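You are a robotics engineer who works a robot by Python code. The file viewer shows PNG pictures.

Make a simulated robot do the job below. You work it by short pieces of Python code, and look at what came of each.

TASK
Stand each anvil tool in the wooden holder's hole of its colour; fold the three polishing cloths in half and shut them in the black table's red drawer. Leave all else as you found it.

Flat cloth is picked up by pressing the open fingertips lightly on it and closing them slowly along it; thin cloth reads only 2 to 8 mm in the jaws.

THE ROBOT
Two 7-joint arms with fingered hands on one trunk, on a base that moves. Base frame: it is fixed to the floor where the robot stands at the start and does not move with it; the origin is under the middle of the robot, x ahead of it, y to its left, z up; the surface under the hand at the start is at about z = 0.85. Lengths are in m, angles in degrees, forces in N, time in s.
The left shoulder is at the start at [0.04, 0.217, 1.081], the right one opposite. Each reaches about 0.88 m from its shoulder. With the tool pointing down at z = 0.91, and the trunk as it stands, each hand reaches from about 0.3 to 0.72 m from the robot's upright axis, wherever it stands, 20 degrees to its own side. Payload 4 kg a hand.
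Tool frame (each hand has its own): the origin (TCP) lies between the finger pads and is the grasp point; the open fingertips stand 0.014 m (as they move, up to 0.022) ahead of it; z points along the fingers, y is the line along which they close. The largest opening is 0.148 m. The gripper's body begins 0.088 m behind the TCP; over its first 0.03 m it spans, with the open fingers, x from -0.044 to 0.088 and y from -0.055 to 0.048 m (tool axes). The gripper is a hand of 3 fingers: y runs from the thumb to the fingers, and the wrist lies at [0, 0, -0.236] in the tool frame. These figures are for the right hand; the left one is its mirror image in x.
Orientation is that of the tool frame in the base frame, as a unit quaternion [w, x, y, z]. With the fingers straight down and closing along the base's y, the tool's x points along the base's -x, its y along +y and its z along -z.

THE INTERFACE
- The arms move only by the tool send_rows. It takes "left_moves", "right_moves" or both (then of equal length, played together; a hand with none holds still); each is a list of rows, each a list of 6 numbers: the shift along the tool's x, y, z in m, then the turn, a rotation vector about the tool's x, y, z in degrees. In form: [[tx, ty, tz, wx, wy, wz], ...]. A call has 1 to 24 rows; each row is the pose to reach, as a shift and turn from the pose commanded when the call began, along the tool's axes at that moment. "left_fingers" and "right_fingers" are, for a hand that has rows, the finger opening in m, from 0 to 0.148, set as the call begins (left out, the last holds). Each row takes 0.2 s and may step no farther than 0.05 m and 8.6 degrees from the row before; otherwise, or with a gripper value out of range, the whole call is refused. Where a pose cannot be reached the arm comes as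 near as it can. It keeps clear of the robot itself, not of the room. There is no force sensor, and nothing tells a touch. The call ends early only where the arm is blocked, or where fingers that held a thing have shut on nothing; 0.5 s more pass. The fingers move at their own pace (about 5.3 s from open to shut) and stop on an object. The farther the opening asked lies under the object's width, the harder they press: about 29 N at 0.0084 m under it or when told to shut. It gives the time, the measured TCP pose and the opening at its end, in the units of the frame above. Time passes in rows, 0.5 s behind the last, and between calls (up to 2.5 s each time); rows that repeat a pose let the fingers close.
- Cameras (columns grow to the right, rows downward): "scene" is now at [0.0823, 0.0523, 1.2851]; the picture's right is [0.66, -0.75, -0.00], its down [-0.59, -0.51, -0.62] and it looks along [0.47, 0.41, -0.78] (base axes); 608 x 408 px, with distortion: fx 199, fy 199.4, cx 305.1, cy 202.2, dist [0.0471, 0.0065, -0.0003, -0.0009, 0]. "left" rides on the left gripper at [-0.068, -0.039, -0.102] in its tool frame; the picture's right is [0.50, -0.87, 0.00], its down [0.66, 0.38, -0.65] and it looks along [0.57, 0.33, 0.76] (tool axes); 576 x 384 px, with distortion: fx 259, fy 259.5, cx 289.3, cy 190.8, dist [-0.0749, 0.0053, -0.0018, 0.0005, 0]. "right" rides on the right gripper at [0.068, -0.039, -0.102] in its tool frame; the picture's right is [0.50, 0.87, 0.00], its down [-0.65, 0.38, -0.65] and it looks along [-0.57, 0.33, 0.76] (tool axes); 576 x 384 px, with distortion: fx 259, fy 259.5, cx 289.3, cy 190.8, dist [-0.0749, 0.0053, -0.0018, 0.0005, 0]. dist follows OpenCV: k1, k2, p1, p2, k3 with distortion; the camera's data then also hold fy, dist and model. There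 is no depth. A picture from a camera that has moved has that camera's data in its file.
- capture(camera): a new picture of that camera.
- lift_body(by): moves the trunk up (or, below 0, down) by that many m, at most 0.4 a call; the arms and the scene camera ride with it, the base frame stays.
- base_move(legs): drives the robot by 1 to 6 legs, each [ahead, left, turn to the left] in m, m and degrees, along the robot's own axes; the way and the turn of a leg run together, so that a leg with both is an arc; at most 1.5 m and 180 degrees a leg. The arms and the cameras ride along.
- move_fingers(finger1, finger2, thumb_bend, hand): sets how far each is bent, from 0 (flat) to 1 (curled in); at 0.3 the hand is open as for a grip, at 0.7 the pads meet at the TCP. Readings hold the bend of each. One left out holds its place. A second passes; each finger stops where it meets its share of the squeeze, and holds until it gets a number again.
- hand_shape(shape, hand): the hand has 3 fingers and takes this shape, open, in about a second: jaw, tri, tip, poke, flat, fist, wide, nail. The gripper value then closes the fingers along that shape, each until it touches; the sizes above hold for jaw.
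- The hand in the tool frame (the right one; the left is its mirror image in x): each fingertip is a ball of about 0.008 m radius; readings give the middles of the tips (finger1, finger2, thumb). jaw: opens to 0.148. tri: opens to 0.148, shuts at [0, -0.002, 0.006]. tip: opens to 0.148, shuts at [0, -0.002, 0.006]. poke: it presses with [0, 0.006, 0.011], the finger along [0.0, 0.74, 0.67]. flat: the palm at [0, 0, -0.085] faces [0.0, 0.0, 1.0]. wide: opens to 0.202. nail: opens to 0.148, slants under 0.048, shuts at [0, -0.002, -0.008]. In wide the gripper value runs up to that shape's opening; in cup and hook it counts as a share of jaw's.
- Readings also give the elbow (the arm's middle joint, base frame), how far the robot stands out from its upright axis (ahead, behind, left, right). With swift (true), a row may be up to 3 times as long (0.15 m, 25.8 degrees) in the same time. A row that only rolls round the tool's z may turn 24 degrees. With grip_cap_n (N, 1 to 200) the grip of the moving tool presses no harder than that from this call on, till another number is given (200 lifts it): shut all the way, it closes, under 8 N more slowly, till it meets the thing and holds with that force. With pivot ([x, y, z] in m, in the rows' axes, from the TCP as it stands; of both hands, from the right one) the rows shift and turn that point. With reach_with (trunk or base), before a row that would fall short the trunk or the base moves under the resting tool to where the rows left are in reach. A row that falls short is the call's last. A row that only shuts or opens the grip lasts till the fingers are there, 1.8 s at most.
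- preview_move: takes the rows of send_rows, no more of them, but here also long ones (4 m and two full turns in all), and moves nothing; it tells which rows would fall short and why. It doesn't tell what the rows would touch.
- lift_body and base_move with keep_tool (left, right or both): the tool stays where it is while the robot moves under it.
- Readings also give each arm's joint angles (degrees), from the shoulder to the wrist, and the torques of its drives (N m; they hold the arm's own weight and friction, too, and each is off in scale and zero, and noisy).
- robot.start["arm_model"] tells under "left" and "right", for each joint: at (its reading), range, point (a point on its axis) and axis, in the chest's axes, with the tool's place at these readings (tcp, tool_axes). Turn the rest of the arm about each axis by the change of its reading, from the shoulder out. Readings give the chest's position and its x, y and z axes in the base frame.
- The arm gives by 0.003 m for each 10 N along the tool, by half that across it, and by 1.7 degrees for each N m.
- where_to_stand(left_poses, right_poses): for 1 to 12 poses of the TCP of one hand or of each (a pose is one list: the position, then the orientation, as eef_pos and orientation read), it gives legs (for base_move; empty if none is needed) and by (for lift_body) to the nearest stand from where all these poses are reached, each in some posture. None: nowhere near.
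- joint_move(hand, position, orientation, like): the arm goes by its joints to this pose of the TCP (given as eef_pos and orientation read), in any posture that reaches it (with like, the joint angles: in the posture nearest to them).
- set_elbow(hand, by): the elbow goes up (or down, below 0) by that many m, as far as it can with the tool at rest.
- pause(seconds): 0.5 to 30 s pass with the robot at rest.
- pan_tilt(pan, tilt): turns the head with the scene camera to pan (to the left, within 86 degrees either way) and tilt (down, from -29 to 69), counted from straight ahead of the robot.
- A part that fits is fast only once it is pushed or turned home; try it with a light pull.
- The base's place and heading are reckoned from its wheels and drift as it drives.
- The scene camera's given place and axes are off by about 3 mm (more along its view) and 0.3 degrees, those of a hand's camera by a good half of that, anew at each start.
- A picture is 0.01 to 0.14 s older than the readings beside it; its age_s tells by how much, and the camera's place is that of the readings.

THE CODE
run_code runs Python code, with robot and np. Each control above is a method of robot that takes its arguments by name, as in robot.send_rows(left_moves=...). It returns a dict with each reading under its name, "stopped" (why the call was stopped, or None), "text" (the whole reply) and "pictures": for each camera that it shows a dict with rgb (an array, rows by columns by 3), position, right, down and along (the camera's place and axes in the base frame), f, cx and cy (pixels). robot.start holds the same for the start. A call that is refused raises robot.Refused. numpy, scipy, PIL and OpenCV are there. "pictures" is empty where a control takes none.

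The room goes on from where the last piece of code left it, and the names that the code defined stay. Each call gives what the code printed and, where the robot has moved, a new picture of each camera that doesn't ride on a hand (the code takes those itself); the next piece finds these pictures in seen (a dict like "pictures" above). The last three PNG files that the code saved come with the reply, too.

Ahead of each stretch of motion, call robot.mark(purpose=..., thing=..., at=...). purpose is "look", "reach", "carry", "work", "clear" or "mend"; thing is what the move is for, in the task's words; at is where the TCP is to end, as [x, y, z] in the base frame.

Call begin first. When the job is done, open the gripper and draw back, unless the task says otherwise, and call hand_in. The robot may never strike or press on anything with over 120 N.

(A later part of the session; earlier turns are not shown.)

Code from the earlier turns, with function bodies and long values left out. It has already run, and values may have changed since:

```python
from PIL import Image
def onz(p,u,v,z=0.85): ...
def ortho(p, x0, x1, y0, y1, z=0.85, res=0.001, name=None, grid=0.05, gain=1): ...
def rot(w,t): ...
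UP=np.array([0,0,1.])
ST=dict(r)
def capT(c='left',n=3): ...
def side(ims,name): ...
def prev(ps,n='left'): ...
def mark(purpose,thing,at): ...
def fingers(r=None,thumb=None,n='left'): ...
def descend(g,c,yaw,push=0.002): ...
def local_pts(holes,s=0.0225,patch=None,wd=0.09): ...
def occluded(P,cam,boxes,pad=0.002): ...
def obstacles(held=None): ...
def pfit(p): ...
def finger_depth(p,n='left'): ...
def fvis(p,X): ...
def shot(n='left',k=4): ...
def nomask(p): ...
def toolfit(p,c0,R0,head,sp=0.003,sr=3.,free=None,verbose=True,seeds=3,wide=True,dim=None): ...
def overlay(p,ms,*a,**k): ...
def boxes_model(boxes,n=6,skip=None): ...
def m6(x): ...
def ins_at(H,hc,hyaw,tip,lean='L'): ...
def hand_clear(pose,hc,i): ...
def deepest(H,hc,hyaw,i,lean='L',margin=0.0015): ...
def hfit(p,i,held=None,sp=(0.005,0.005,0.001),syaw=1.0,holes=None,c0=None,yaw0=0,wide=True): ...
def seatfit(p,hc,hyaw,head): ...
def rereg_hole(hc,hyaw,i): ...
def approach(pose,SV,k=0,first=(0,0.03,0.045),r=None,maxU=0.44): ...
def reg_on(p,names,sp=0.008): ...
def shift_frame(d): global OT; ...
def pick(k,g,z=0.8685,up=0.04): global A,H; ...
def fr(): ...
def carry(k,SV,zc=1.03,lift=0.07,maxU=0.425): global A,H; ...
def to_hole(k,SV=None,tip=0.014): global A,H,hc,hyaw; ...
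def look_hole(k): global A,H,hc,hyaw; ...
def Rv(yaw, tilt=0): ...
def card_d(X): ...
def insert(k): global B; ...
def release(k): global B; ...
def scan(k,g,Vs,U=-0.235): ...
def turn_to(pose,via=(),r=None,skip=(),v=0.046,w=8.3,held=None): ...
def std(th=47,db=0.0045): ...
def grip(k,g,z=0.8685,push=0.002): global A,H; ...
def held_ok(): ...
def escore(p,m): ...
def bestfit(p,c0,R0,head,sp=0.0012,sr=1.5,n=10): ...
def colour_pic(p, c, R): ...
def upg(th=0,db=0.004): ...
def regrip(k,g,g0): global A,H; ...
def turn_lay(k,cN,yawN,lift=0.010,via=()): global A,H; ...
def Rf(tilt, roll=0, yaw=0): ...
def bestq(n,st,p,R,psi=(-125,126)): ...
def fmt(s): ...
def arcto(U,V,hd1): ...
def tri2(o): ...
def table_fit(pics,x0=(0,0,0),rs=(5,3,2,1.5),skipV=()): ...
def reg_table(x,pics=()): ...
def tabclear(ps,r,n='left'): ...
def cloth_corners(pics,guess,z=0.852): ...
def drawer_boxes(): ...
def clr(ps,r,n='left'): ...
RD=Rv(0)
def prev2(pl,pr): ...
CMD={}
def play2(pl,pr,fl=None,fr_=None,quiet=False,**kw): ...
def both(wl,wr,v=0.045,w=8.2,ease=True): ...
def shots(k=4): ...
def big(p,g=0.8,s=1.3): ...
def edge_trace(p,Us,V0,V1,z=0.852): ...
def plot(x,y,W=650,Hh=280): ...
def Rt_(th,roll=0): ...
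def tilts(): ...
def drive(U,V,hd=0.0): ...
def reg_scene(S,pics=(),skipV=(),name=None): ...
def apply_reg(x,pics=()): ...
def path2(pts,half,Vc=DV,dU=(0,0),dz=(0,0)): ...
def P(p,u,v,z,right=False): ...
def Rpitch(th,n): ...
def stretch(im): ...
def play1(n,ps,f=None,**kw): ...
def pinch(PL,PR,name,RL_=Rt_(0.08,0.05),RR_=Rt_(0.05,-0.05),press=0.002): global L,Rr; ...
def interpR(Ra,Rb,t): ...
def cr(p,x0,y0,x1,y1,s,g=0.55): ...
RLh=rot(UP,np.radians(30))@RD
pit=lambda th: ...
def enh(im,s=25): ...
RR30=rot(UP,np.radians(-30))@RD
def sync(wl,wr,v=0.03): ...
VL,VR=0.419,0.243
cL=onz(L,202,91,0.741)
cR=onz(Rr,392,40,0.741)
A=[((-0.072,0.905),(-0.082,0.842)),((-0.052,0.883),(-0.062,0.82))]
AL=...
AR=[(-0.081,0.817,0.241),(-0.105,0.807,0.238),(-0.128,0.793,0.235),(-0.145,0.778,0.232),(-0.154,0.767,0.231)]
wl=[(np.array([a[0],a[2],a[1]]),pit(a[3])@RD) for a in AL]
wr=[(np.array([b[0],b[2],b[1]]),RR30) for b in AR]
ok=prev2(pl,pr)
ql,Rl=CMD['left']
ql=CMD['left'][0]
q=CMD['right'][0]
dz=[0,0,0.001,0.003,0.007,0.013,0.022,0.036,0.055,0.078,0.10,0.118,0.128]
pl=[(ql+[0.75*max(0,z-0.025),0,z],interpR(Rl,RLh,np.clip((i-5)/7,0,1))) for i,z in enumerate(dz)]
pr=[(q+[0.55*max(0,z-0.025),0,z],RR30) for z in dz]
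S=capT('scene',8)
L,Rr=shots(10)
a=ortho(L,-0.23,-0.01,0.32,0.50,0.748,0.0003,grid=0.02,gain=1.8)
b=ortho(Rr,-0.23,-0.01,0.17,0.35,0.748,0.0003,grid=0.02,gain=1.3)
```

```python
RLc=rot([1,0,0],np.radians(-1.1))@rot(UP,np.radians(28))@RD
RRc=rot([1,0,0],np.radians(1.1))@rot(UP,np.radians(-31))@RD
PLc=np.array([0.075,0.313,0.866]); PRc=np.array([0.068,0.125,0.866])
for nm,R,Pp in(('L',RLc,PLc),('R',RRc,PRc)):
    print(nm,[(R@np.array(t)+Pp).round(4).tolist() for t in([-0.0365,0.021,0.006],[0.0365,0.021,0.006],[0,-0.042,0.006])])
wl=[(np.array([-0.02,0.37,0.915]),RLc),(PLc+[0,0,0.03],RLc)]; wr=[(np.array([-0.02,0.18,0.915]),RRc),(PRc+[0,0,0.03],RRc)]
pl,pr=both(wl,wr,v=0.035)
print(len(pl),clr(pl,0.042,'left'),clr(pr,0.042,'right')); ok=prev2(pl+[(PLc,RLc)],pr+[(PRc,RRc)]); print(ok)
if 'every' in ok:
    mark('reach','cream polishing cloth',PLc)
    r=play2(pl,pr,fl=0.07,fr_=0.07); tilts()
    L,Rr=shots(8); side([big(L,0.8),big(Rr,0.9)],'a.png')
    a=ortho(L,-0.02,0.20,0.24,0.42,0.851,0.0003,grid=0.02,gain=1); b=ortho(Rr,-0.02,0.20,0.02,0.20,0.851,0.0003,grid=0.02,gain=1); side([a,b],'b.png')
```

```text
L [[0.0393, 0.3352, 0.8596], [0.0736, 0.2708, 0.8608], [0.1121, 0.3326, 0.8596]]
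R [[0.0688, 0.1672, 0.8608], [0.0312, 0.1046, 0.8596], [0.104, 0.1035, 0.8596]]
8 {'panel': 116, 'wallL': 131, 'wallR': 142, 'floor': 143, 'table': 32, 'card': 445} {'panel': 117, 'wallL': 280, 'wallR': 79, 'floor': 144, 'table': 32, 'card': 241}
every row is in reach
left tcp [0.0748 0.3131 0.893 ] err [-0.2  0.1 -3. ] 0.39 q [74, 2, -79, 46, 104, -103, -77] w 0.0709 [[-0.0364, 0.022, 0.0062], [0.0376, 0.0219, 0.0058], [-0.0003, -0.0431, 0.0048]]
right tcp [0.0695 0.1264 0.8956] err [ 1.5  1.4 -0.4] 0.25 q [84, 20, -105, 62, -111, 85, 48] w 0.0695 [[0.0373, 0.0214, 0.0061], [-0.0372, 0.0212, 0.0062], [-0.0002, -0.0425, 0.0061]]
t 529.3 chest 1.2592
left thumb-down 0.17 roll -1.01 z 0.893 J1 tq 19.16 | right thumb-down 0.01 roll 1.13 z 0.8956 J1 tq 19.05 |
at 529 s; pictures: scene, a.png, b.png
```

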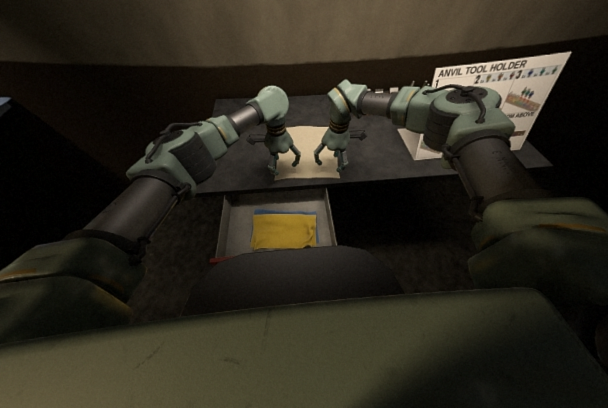

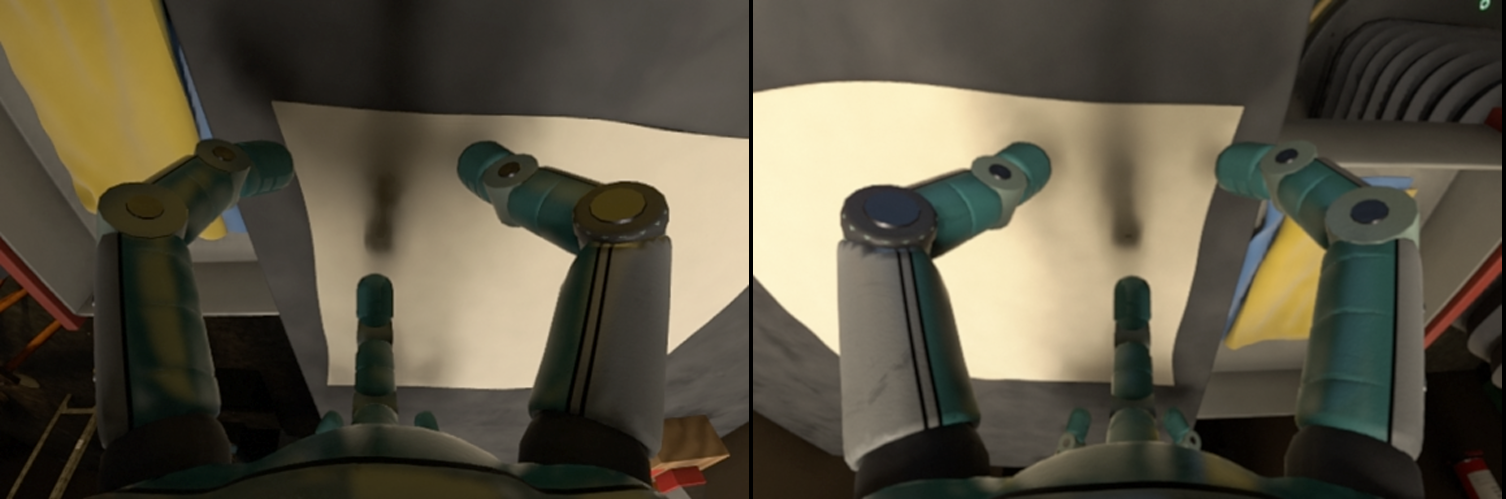

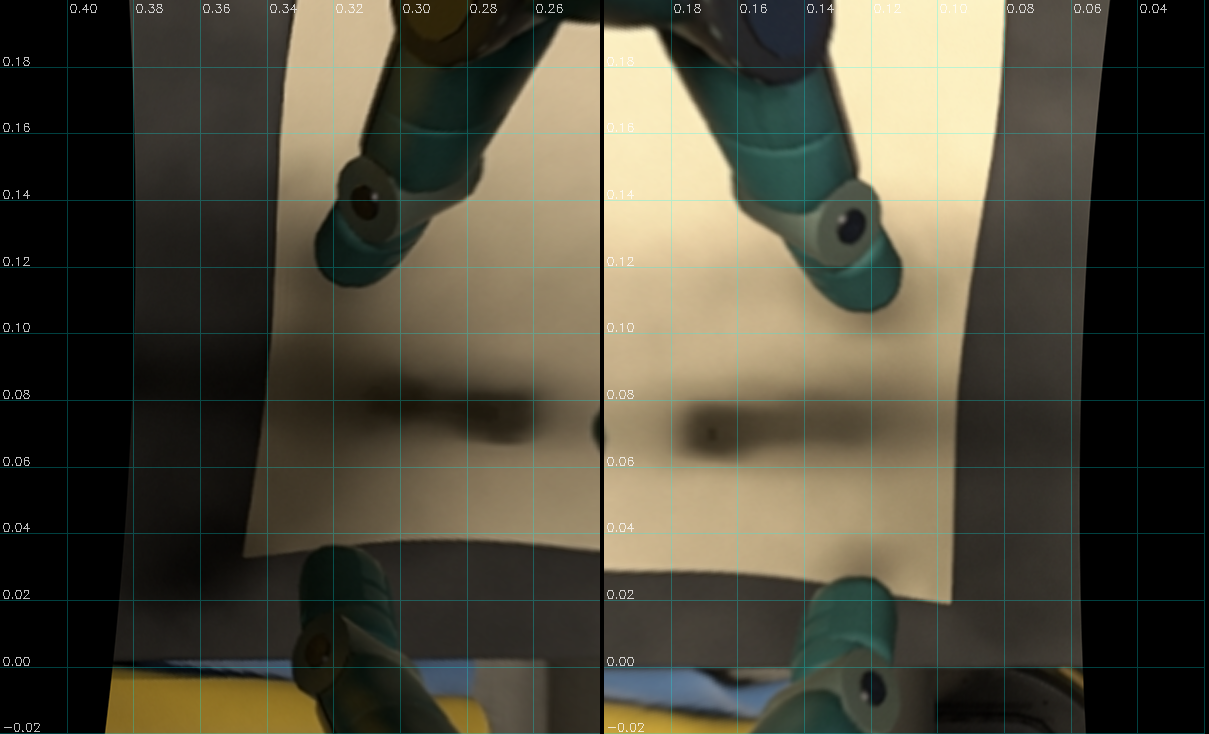

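```python
RLc=rot([1,0,0],np.radians(-1.2))@rot(UP,np.radians(24.5))@RD
RRc=rot([1,0,0],np.radians(1.1))@rot(UP,np.radians(-33))@RD
PLc=np.array([0.0785,0.309,0.866]); PRc=np.array([0.0672,0.1256,0.866])
zs=[(0.018,0.016),(0.008,0.006),(0.003,0.001),(0.0005,-0.0015),(-0.0003,-0.0022)]
r=play2([(PLc+[0,0,a],RLc) for a,b in zs],[(PRc+[0,0,b],RRc) for a,b in zs]); tilts()
L,Rr=shots(6); side([big(L,0.8),big(Rr,0.9)],'a.png')
```

```text
left tcp [0.0788 0.3094 0.866 ] err [0.3 0.4 0.3] 0.54 q [72, -1, -78, 38, 100, -99, -87] w 0.0698 [[-0.0364, 0.022, 0.0062], [0.0376, 0.0219, 0.0058], [0.0002, -0.0423, 0.0063]]
right tcp [0.069  0.1274 0.8661] err [1.8 1.8 2.3] 0.18 q [81, 19, -104, 58, -111, 83, 49] w 0.0698 [[0.0373, 0.0214, 0.0061], [-0.0372, 0.0212, 0.0062], [-0.0002, -0.0425, 0.0061]]
t 530.7 chest 1.2593
left thumb-down 0.31 roll -0.77 z 0.866 J1 tq 17.28 | right thumb-down -0.01 roll 1.13 z 0.8661 J1 tq 16.77 |
at 531 s; pictures: scene, a.png
```

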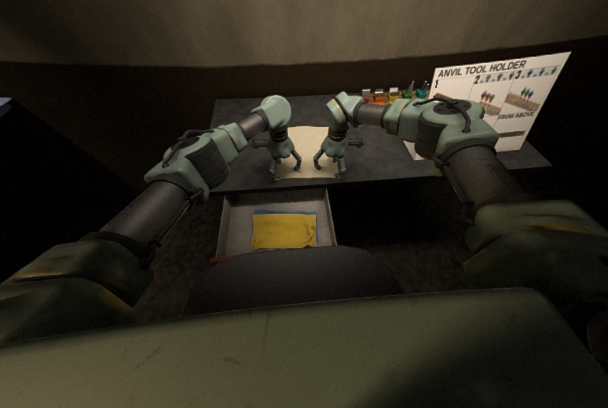

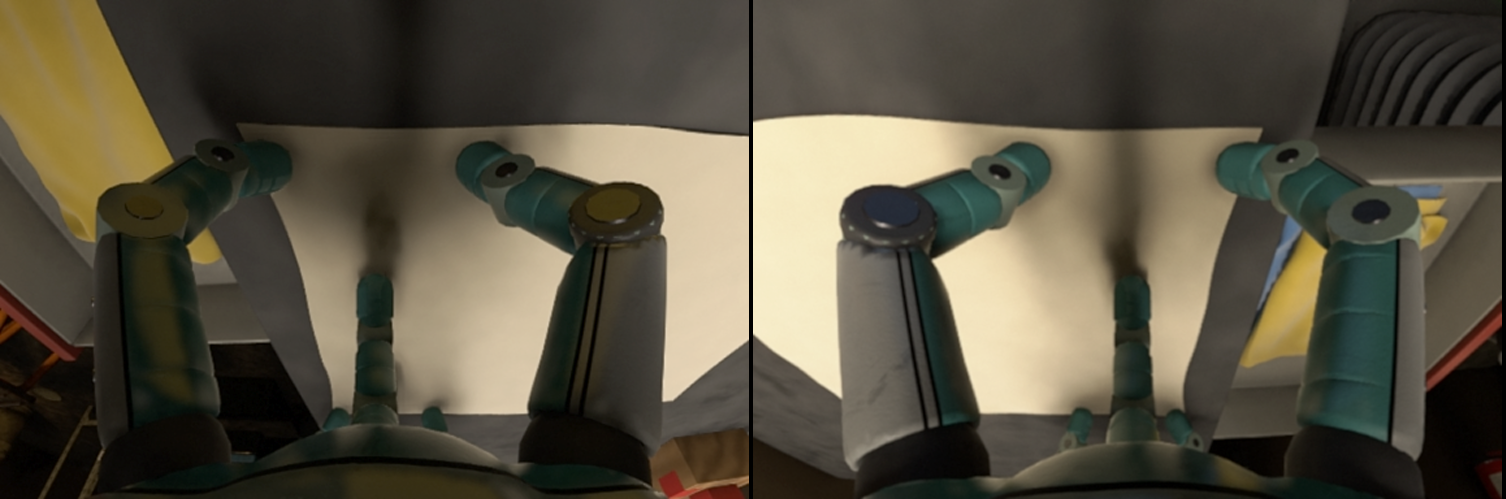

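```python
mark('work','cream polishing cloth',PLc)
ql,q=CMD['left'][0],CMD['right'][0]; ts=np.linspace(0,1,10)
r=play2([(ql+[0,0.002*t,-0.0008*t],RLc) for t in ts],[(q+[0,-0.002*t,-0.0003*t],RRc) for t in ts],fl=0.022,fr_=0.022); tilts()
L,Rr=shots(6); side([cr(L,170,50,410,260,3,0.8),cr(Rr,170,50,410,260,3,0.9)],'a.png')
```

```text
left tcp [0.0787 0.3094 0.8648] err [ 0.2 -1.6 -0.1] 0.44 q [71, -1, -78, 39, 100, -99, -87] w 0.0068 [[-0.0079, 0.0042, 0.0049], [0.0071, 0.0046, 0.0045], [0.0, -0.0091, 0.0047]]
right tcp [0.0687 0.1269 0.8648] err [1.5 3.3 1.3] 0.39 q [81, 19, -104, 58, -111, 82, 49] w 0.013 [[0.0115, 0.0072, 0.0042], [-0.0089, 0.0047, 0.0054], [0.0005, -0.011, 0.0038]]
t 534.0 chest 1.2592
left thumb-down 0.10 roll -1.24 z 0.8648 J1 tq 16.23 | right thumb-down -0.07 roll 1.28 z 0.8648 J1 tq 16.93 |
at 534 s; pictures: scene, a.png
```

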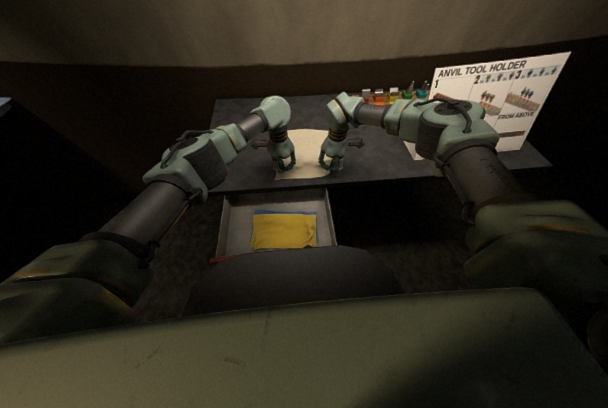

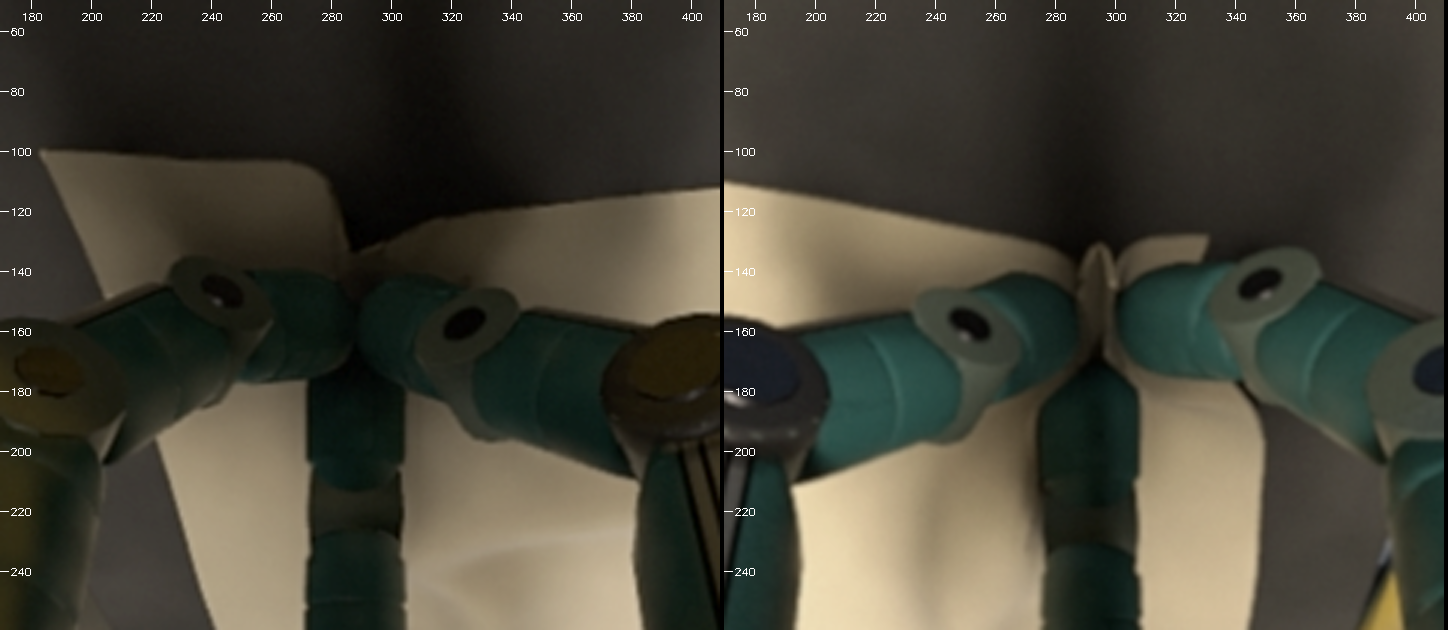

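```python
L,Rr=shots(16); Image.fromarray(enh(cr(L,200,80,380,260,6,0.4))).save('a.png')
Image.fromarray(big(L,0.6,2.2)).save('b.png'); S=capT('scene',10); Image.fromarray(cr(S,260,120,355,190,12,0.8)).save('c.png'); print(ST['left_bend'])
```

```text
[0.7, 0.7, 0.68]
at 534 s; pictures: a.png, b.png, c.png
```

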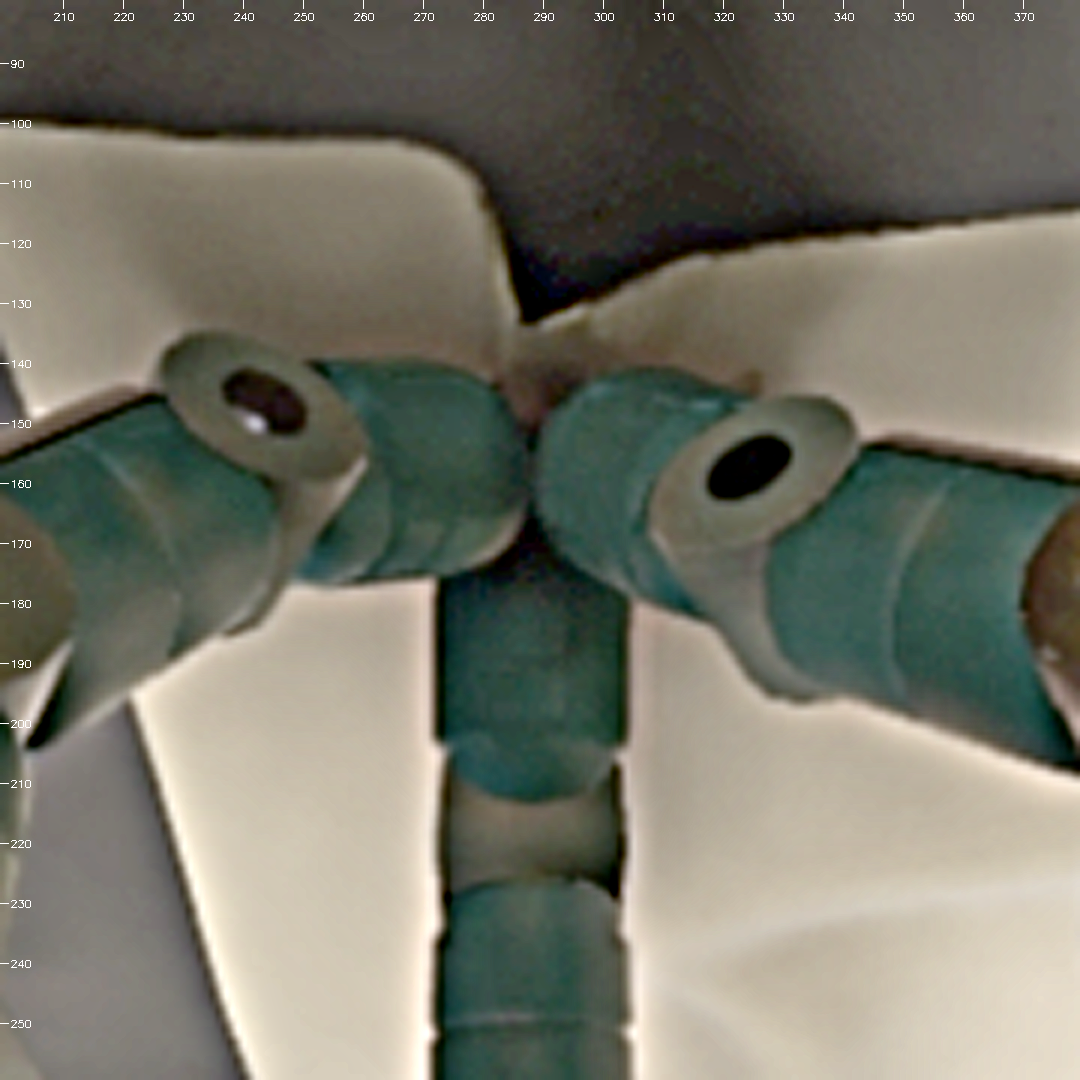

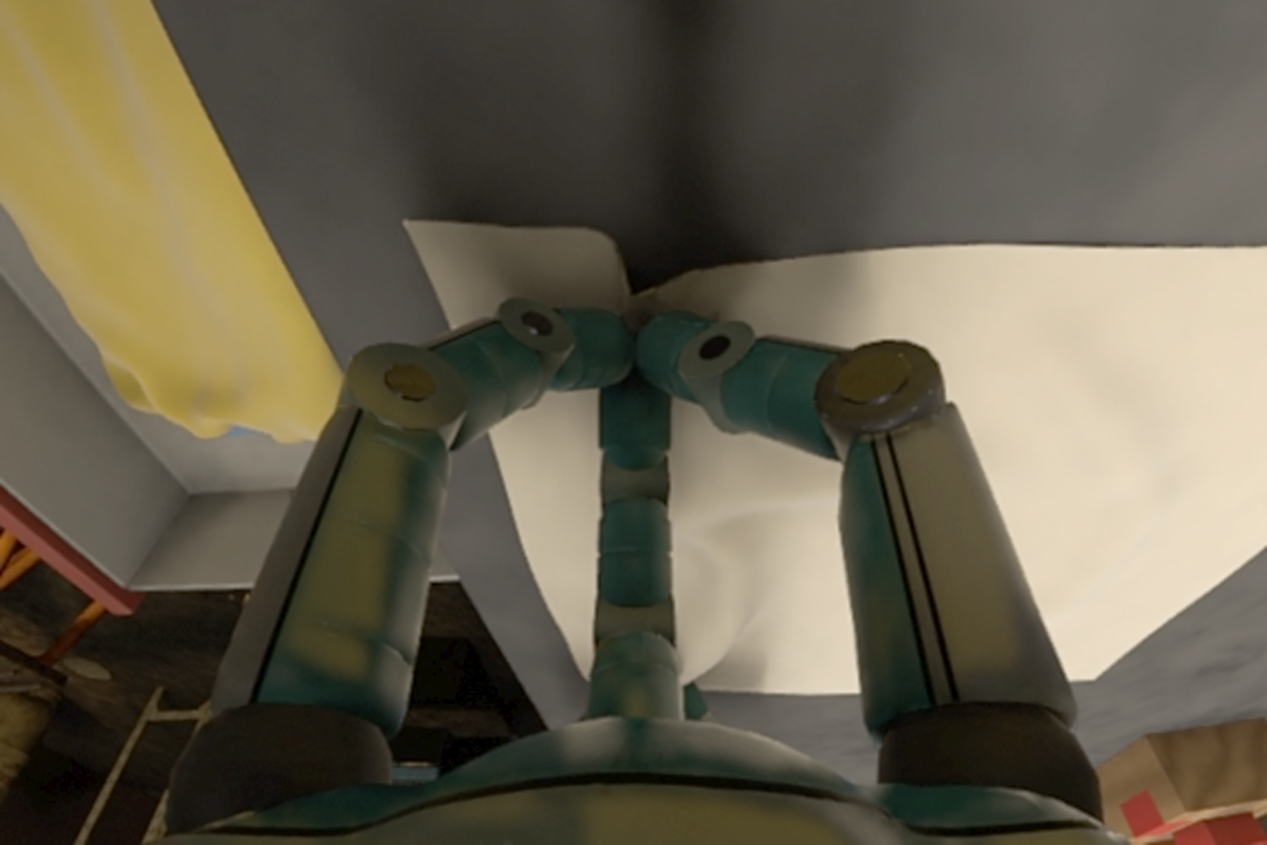

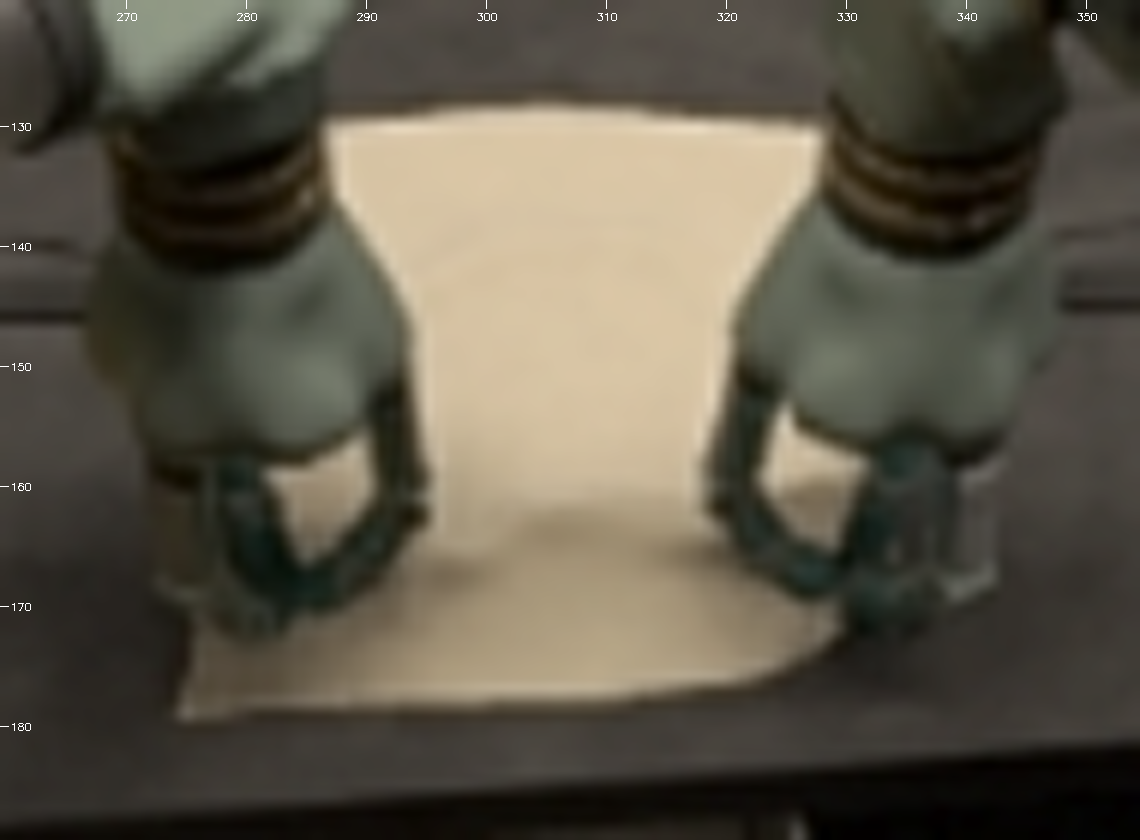

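```python
fingers(r=[0.005,0.005],thumb=0.005,n='right')
mark('mend','cream polishing cloth',[0.074,0.31,0.866])
RLc2=pit(-0.8)@RLc
ql,q=CMD['left'][0],CMD['right'][0]; PLc=np.array([0.0745,0.3105,0.866])
zs=[0.008,0.017,0.023,0.026,0.026,0.026,0.026,0.026,0.026,0.025,0.023,0.02]
pl=[(np.array([*(ql+(PLc-ql)*min(1,(i+1)/8))[:2],0.866+z]),interpR(RLc,RLc2,min(1,(i+1)/8))) for i,z in enumerate(zs)]
pr=[(q+[0,0,0.0025*min(1,(i+1)/2)],RRc) for i in range(len(zs))]
r=play2(pl,pr,fl=0.062); tilts()
L,Rr=shots(10); side([cr(L,150,50,430,260,3,0.6),cr(Rr,170,50,410,260,3,0.9)],'a.png')
Image.fromarray(ortho(L,0.0,0.18,0.24,0.40,0.851,0.00025,grid=0.02,gain=1.5)).save('b.png')
```

```text
fingers 0.0032 [[0.0093, 0.0071, 0.0062], [-0.009, 0.0046, 0.005], [-0.0003, -0.0093, 0.0058]]
left tcp [0.0746 0.3106 0.8835] err [ 0.1  0.1 -2.5] 0.42 q [72, 2, -78, 46, 101, -102, -81] w 0.0623 [[-0.034, 0.0186, 0.0065], [0.0347, 0.0202, 0.0057], [-0.0005, -0.0387, 0.0063]]
right tcp [0.0689 0.1254 0.8669] err [1.7 1.8 0.9] 0.23 q [81, 19, -104, 59, -111, 83, 49] w 0.0032 [[0.0093, 0.0071, 0.0062], [-0.009, 0.0046, 0.005], [-0.0003, -0.0093, 0.0058]]
t 537.8 chest 1.2592
left thumb-down -0.39 roll -1.18 z 0.8835 J1 tq 19.06 | right thumb-down 0.03 roll 1.23 z 0.8669 J1 tq 17.3 |
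at 538 s; pictures: scene, a.png, b.png
```

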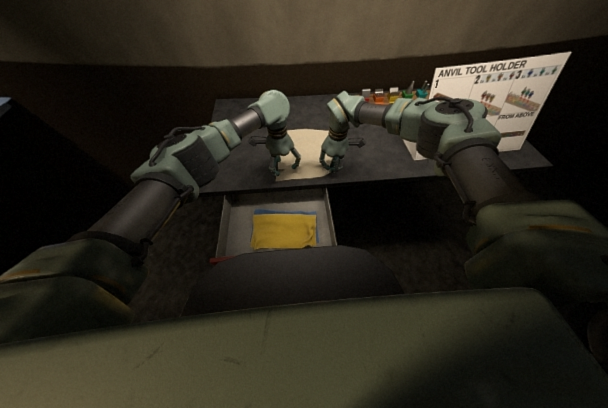

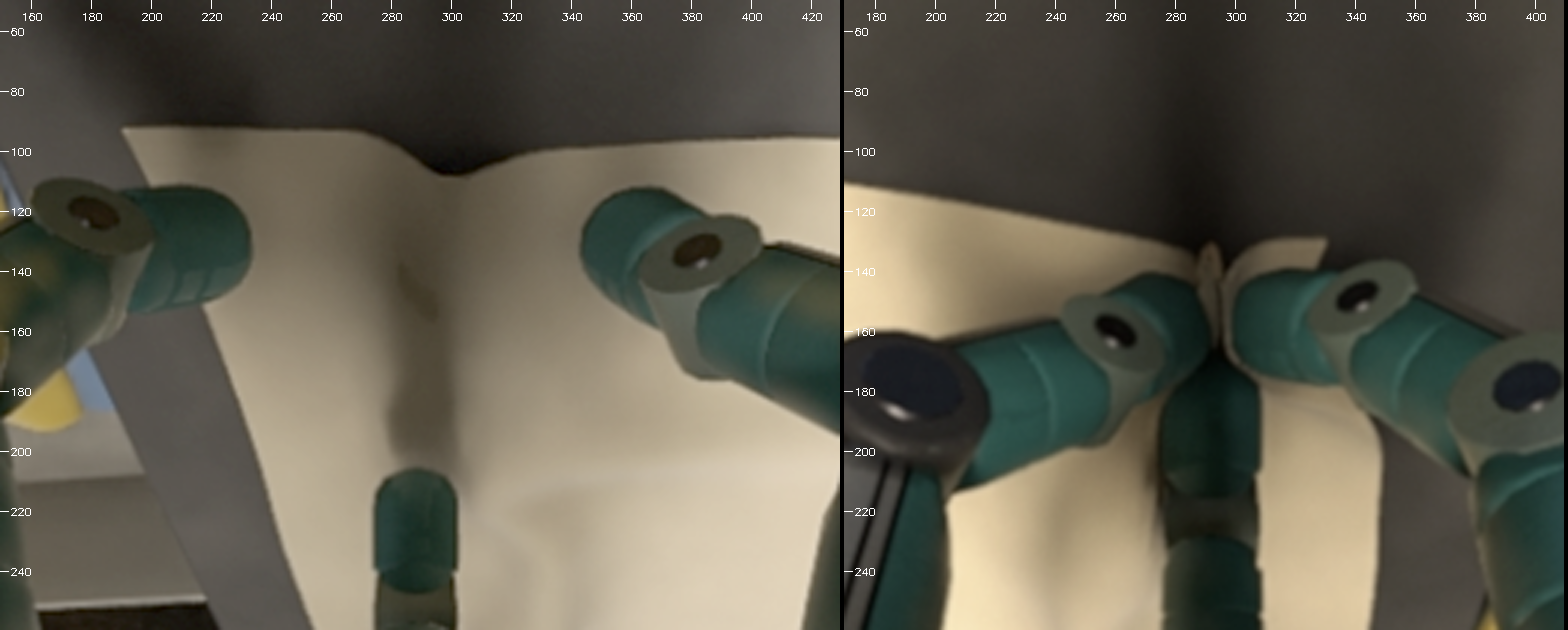

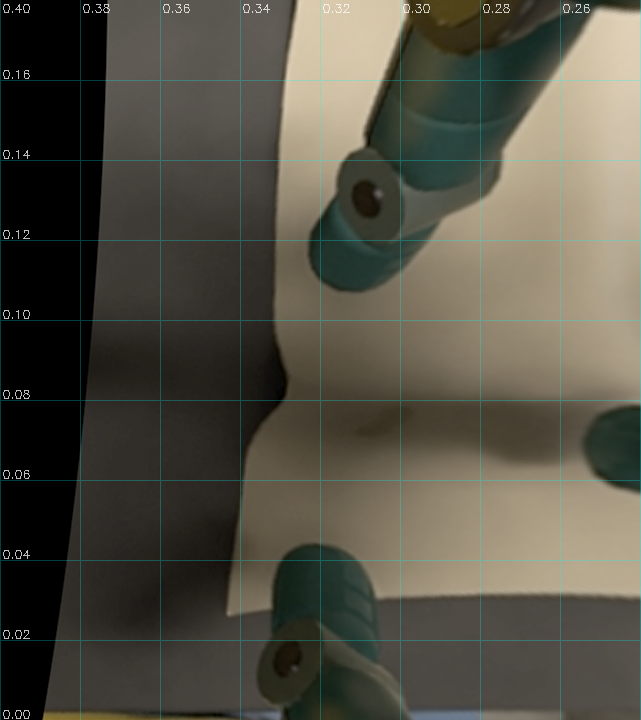

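```python
RLc2=pit(-0.8)@rot([1,0,0],np.radians(-1.3))@rot(UP,np.radians(22.5))@RD
PLc=np.array([0.0705,0.3045,0.866])
r=play1('left',[(PLc+[0,0,z],RLc2) for z in (0.011,0.004,0.001,-0.0006)]); tilts()
if not r['stopped']:
    ts=np.linspace(0,1,9); ql=CMD['left'][0]
    r=play1('left',[(ql+[0,0.001*t,-0.0008*t],RLc2) for t in ts],f=0.024); tilts()
L,Rr=shots(8); side([cr(L,170,50,410,260,3,0.6),cr(Rr,170,50,410,260,3,0.9)],'a.png')
```

```text
left tcp [0.0701 0.3048 0.866 ] err [-0.4  0.3  0.6] 0.59 w 0.0626 [[-0.0342, 0.0193, 0.005], [0.0347, 0.0202, 0.0057], [-0.0005, -0.0387, 0.0063]] tq [17.06, -0.83, 3.67, -0.28]
left thumb-down -0.42 roll -0.93 z 0.866 J1 tq 17.06 | right thumb-down 0.03 roll 1.23 z 0.867 J1 tq 17.2 | 
left tcp [0.0699 0.3049 0.8642] err [-0.6 -0.6 -0.4] 0.32 w 0.0086 [[-0.0089, 0.005, 0.0041], [0.0069, 0.0051, 0.0051], [-0.0006, -0.0084, 0.0044]] tq [17.42, 1.2, 3.51, -0.58]
left thumb-down -0.53 roll -1.17 z 0.8642 J1 tq 17.42 | right thumb-down 0.03 roll 1.23 z 0.8669 J1 tq 17.36 |
at 542 s; pictures: scene, a.png
```

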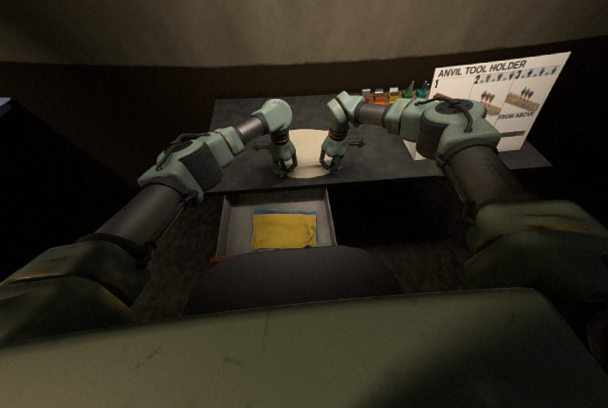

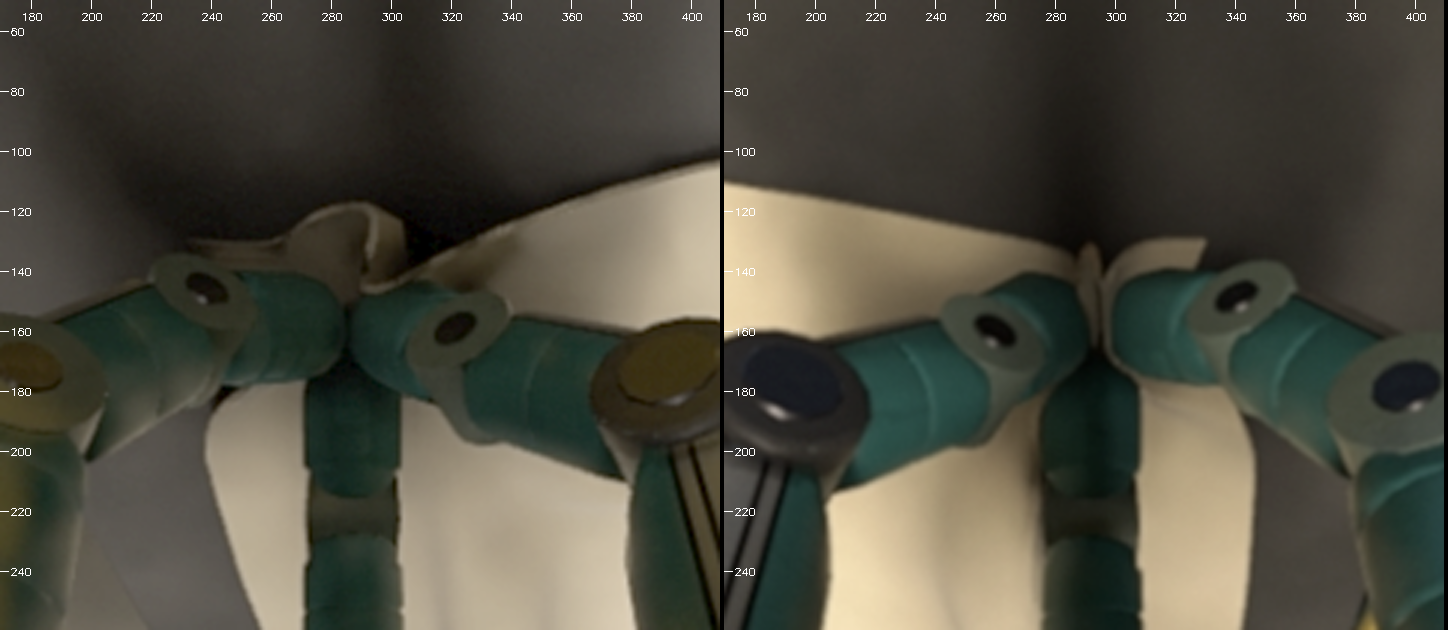

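```python
L,Rr=shots(16); Image.fromarray(enh(cr(L,220,95,360,215,8,0.4))).save('a.png')
```

```text
at 542 s; pictures: a.png
```

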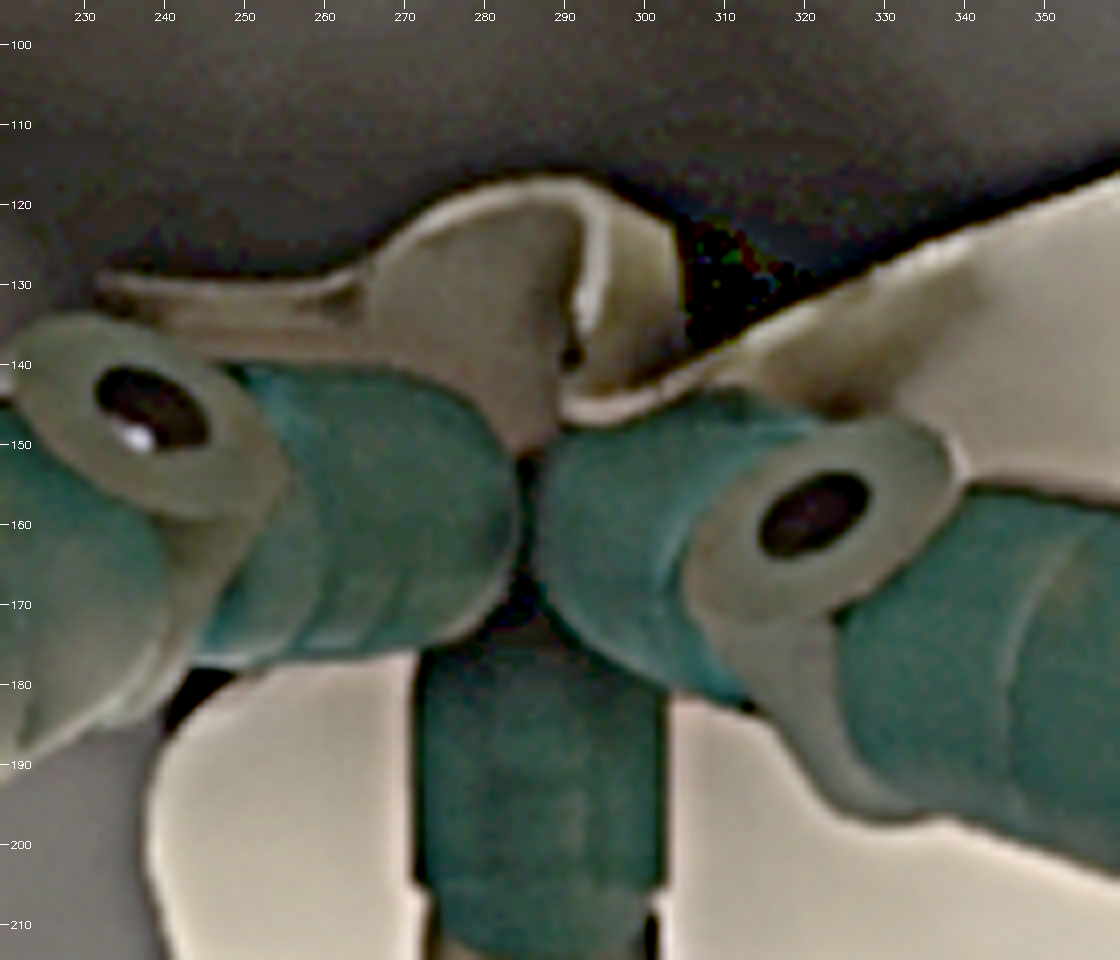

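```python
RLc3=pit(-0.6)@rot([1,0,0],np.radians(-5))@rot(UP,np.radians(24))@RD
ql=CMD['left'][0]; PLc=np.array([0.071,0.309,0.866]); zs=[0.007,0.016,0.023,0.026,0.026,0.026,0.026,0.026,0.025,0.023]
ps=[(np.array([*(ql+(PLc-ql)*np.clip((i-1)/6,0,1))[:2],0.866+z]),interpR(RLc2,RLc3,np.clip((i-1)/6,0,1))) for i,z in enumerate(zs)]
Lp=L
r=play1('left',ps,f=0.052); tilts()
L,Rr=shots(10); side([cr(L,150,50,430,260,4,0.6)],'a.png')
Image.fromarray(ortho(L,0.0,0.18,0.24,0.40,0.851,0.00025,grid=0.02,gain=1.5)).save('b.png')
```

```text
left tcp [0.0704 0.3091 0.8869] err [-0.6  0.1 -2.1] 0.53 w 0.0518 [[-0.0293, 0.0174, 0.0057], [0.031, 0.0169, 0.0069], [0.0002, -0.0335, 0.0054]] tq [19.15, -0.86, 4.92, -0.04]
left thumb-down -0.09 roll -4.88 z 0.8869 J1 tq 19.15 | right thumb-down 0.03 roll 1.23 z 0.8669 J1 tq 16.68 |
at 544 s; pictures: scene, a.png, b.png
```

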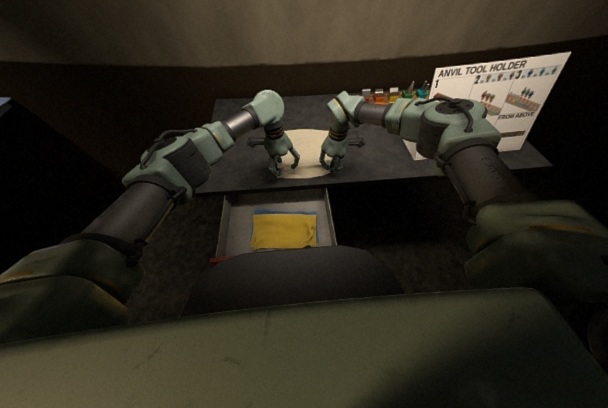

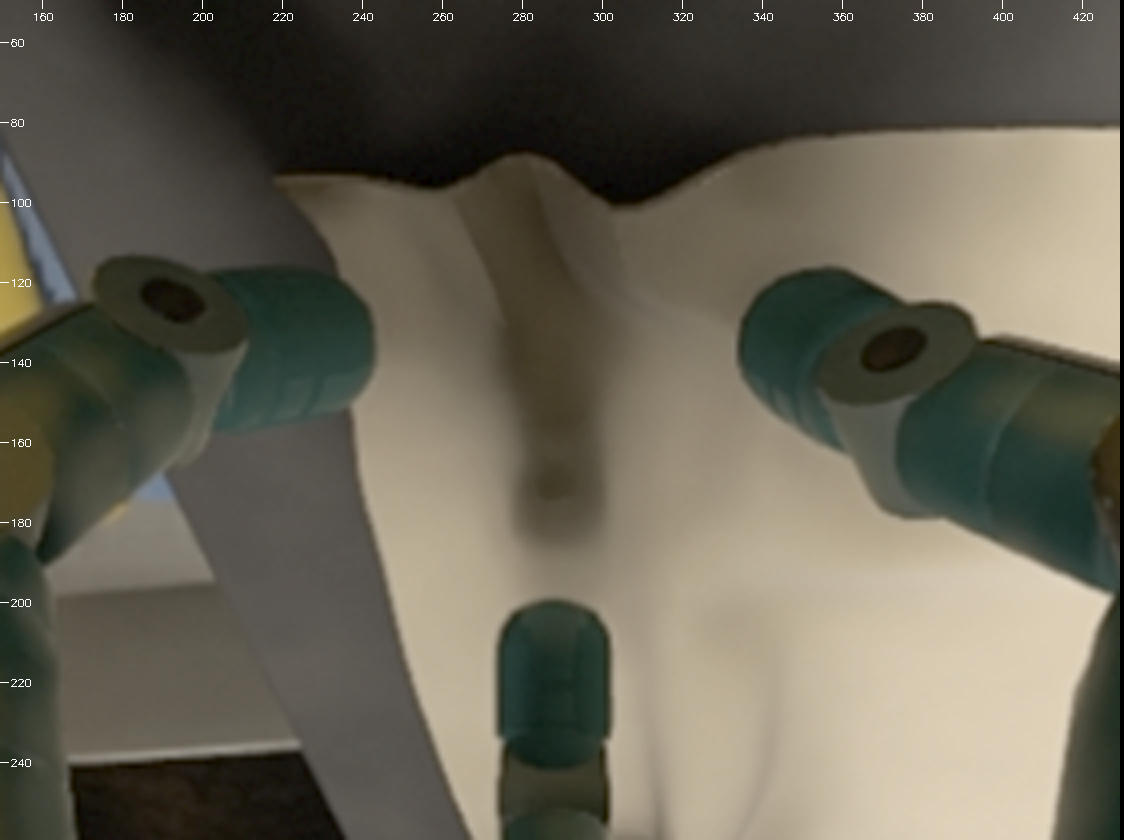

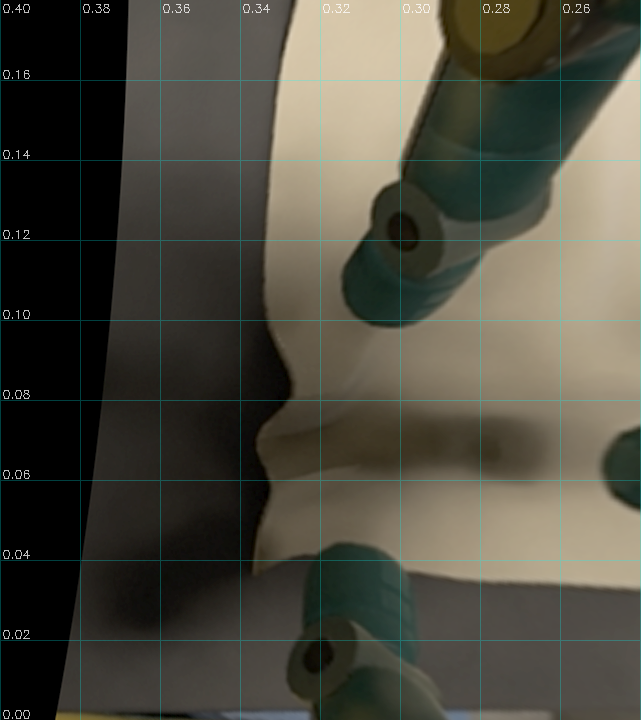

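```python
RLc3=pit(-0.8)@rot([1,0,0],np.radians(-5))@rot(UP,np.radians(29))@RD
PLc=np.array([0.0835,0.3112,0.866])
for t in([-0.029,0.0168,0.006],[0.029,0.0168,0.006],[0,-0.0335,0.006]): print((RLc3@np.array(t)+PLc).round(4))
ps=[(PLc+[-0.006,-0.001,0.018],RLc3),(PLc+[-0.001,0,0.011],RLc3),(PLc+[0,0,0.005],RLc3),(PLc+[0,0,0.002],RLc3),(PLc+[0,0,0.0004],RLc3)]
ok=prev(ps,'left'); print(ok)
r=play1('left',ps); tilts()
L,Rr=shots(6); im0=cr(L,170,50,410,260,3,0.6)
if not r['stopped']:
    ts=np.clip(np.arange(1,9)/6,0,1); ql=CMD['left'][0]
    r=play1('left',[(ql+[0,0.009*t,-0.0016*t],RLc3) for t in ts],f=0.024); tilts()
L,Rr=shots(8); side([im0,cr(L,170,50,410,260,3,0.6)],'a.png')
```

```text
[0.0549 0.3278 0.8581]
[0.0829 0.2773 0.8629]
[0.1129 0.3269 0.859 ]
every row is in reach
left tcp [0.0835 0.3116 0.8669] err [-0.   0.4  0.5] 0.63 w 0.0526 [[-0.0291, 0.017, 0.0053], [0.031, 0.0169, 0.0069], [0.0002, -0.0335, 0.0054]] tq [16.88, -1.23, 3.34, -0.19]
left thumb-down -0.34 roll -4.62 z 0.8669 J1 tq 16.88 | right thumb-down -0.01 roll 1.13 z 0.8669 J1 tq 16.45 | 
left tcp [0.0844 0.3194 0.8642] err [ 0.9 -0.8 -0.6] 0.27 w 0.0133 [[-0.0099, 0.0061, 0.0045], [0.0094, 0.0048, 0.0049], [0.0003, -0.0113, 0.0041]] tq [17.28, 0.79, 3.31, -0.56]
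left thumb-down -0.71 roll -4.89 z 0.8642 J1 tq 17.28 | right thumb-down 0.03 roll 1.23 z 0.8669 J1 tq 17.01 |
at 548 s; pictures: scene, a.png
```

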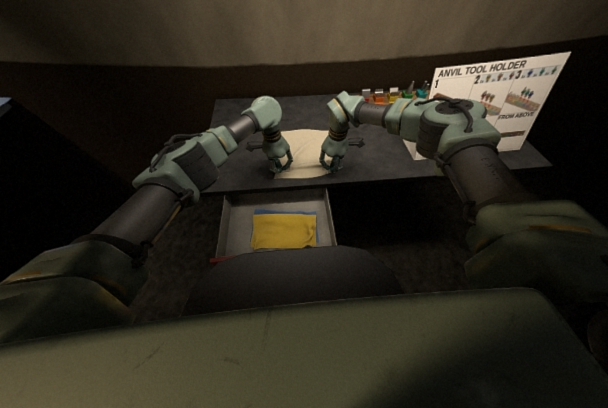

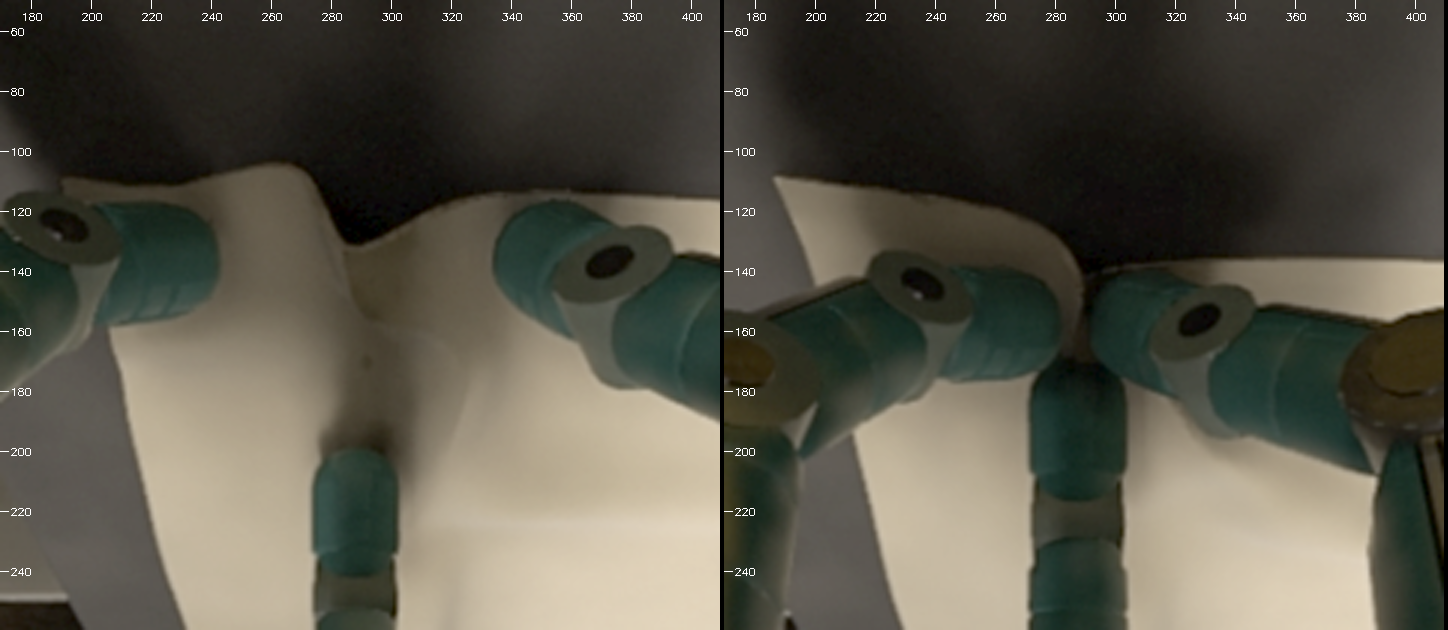

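```python
L,Rr=shots(16); Image.fromarray(enh(cr(L,220,95,360,215,8,0.4))).save('a.png')
```

```text
at 548 s; pictures: a.png
```

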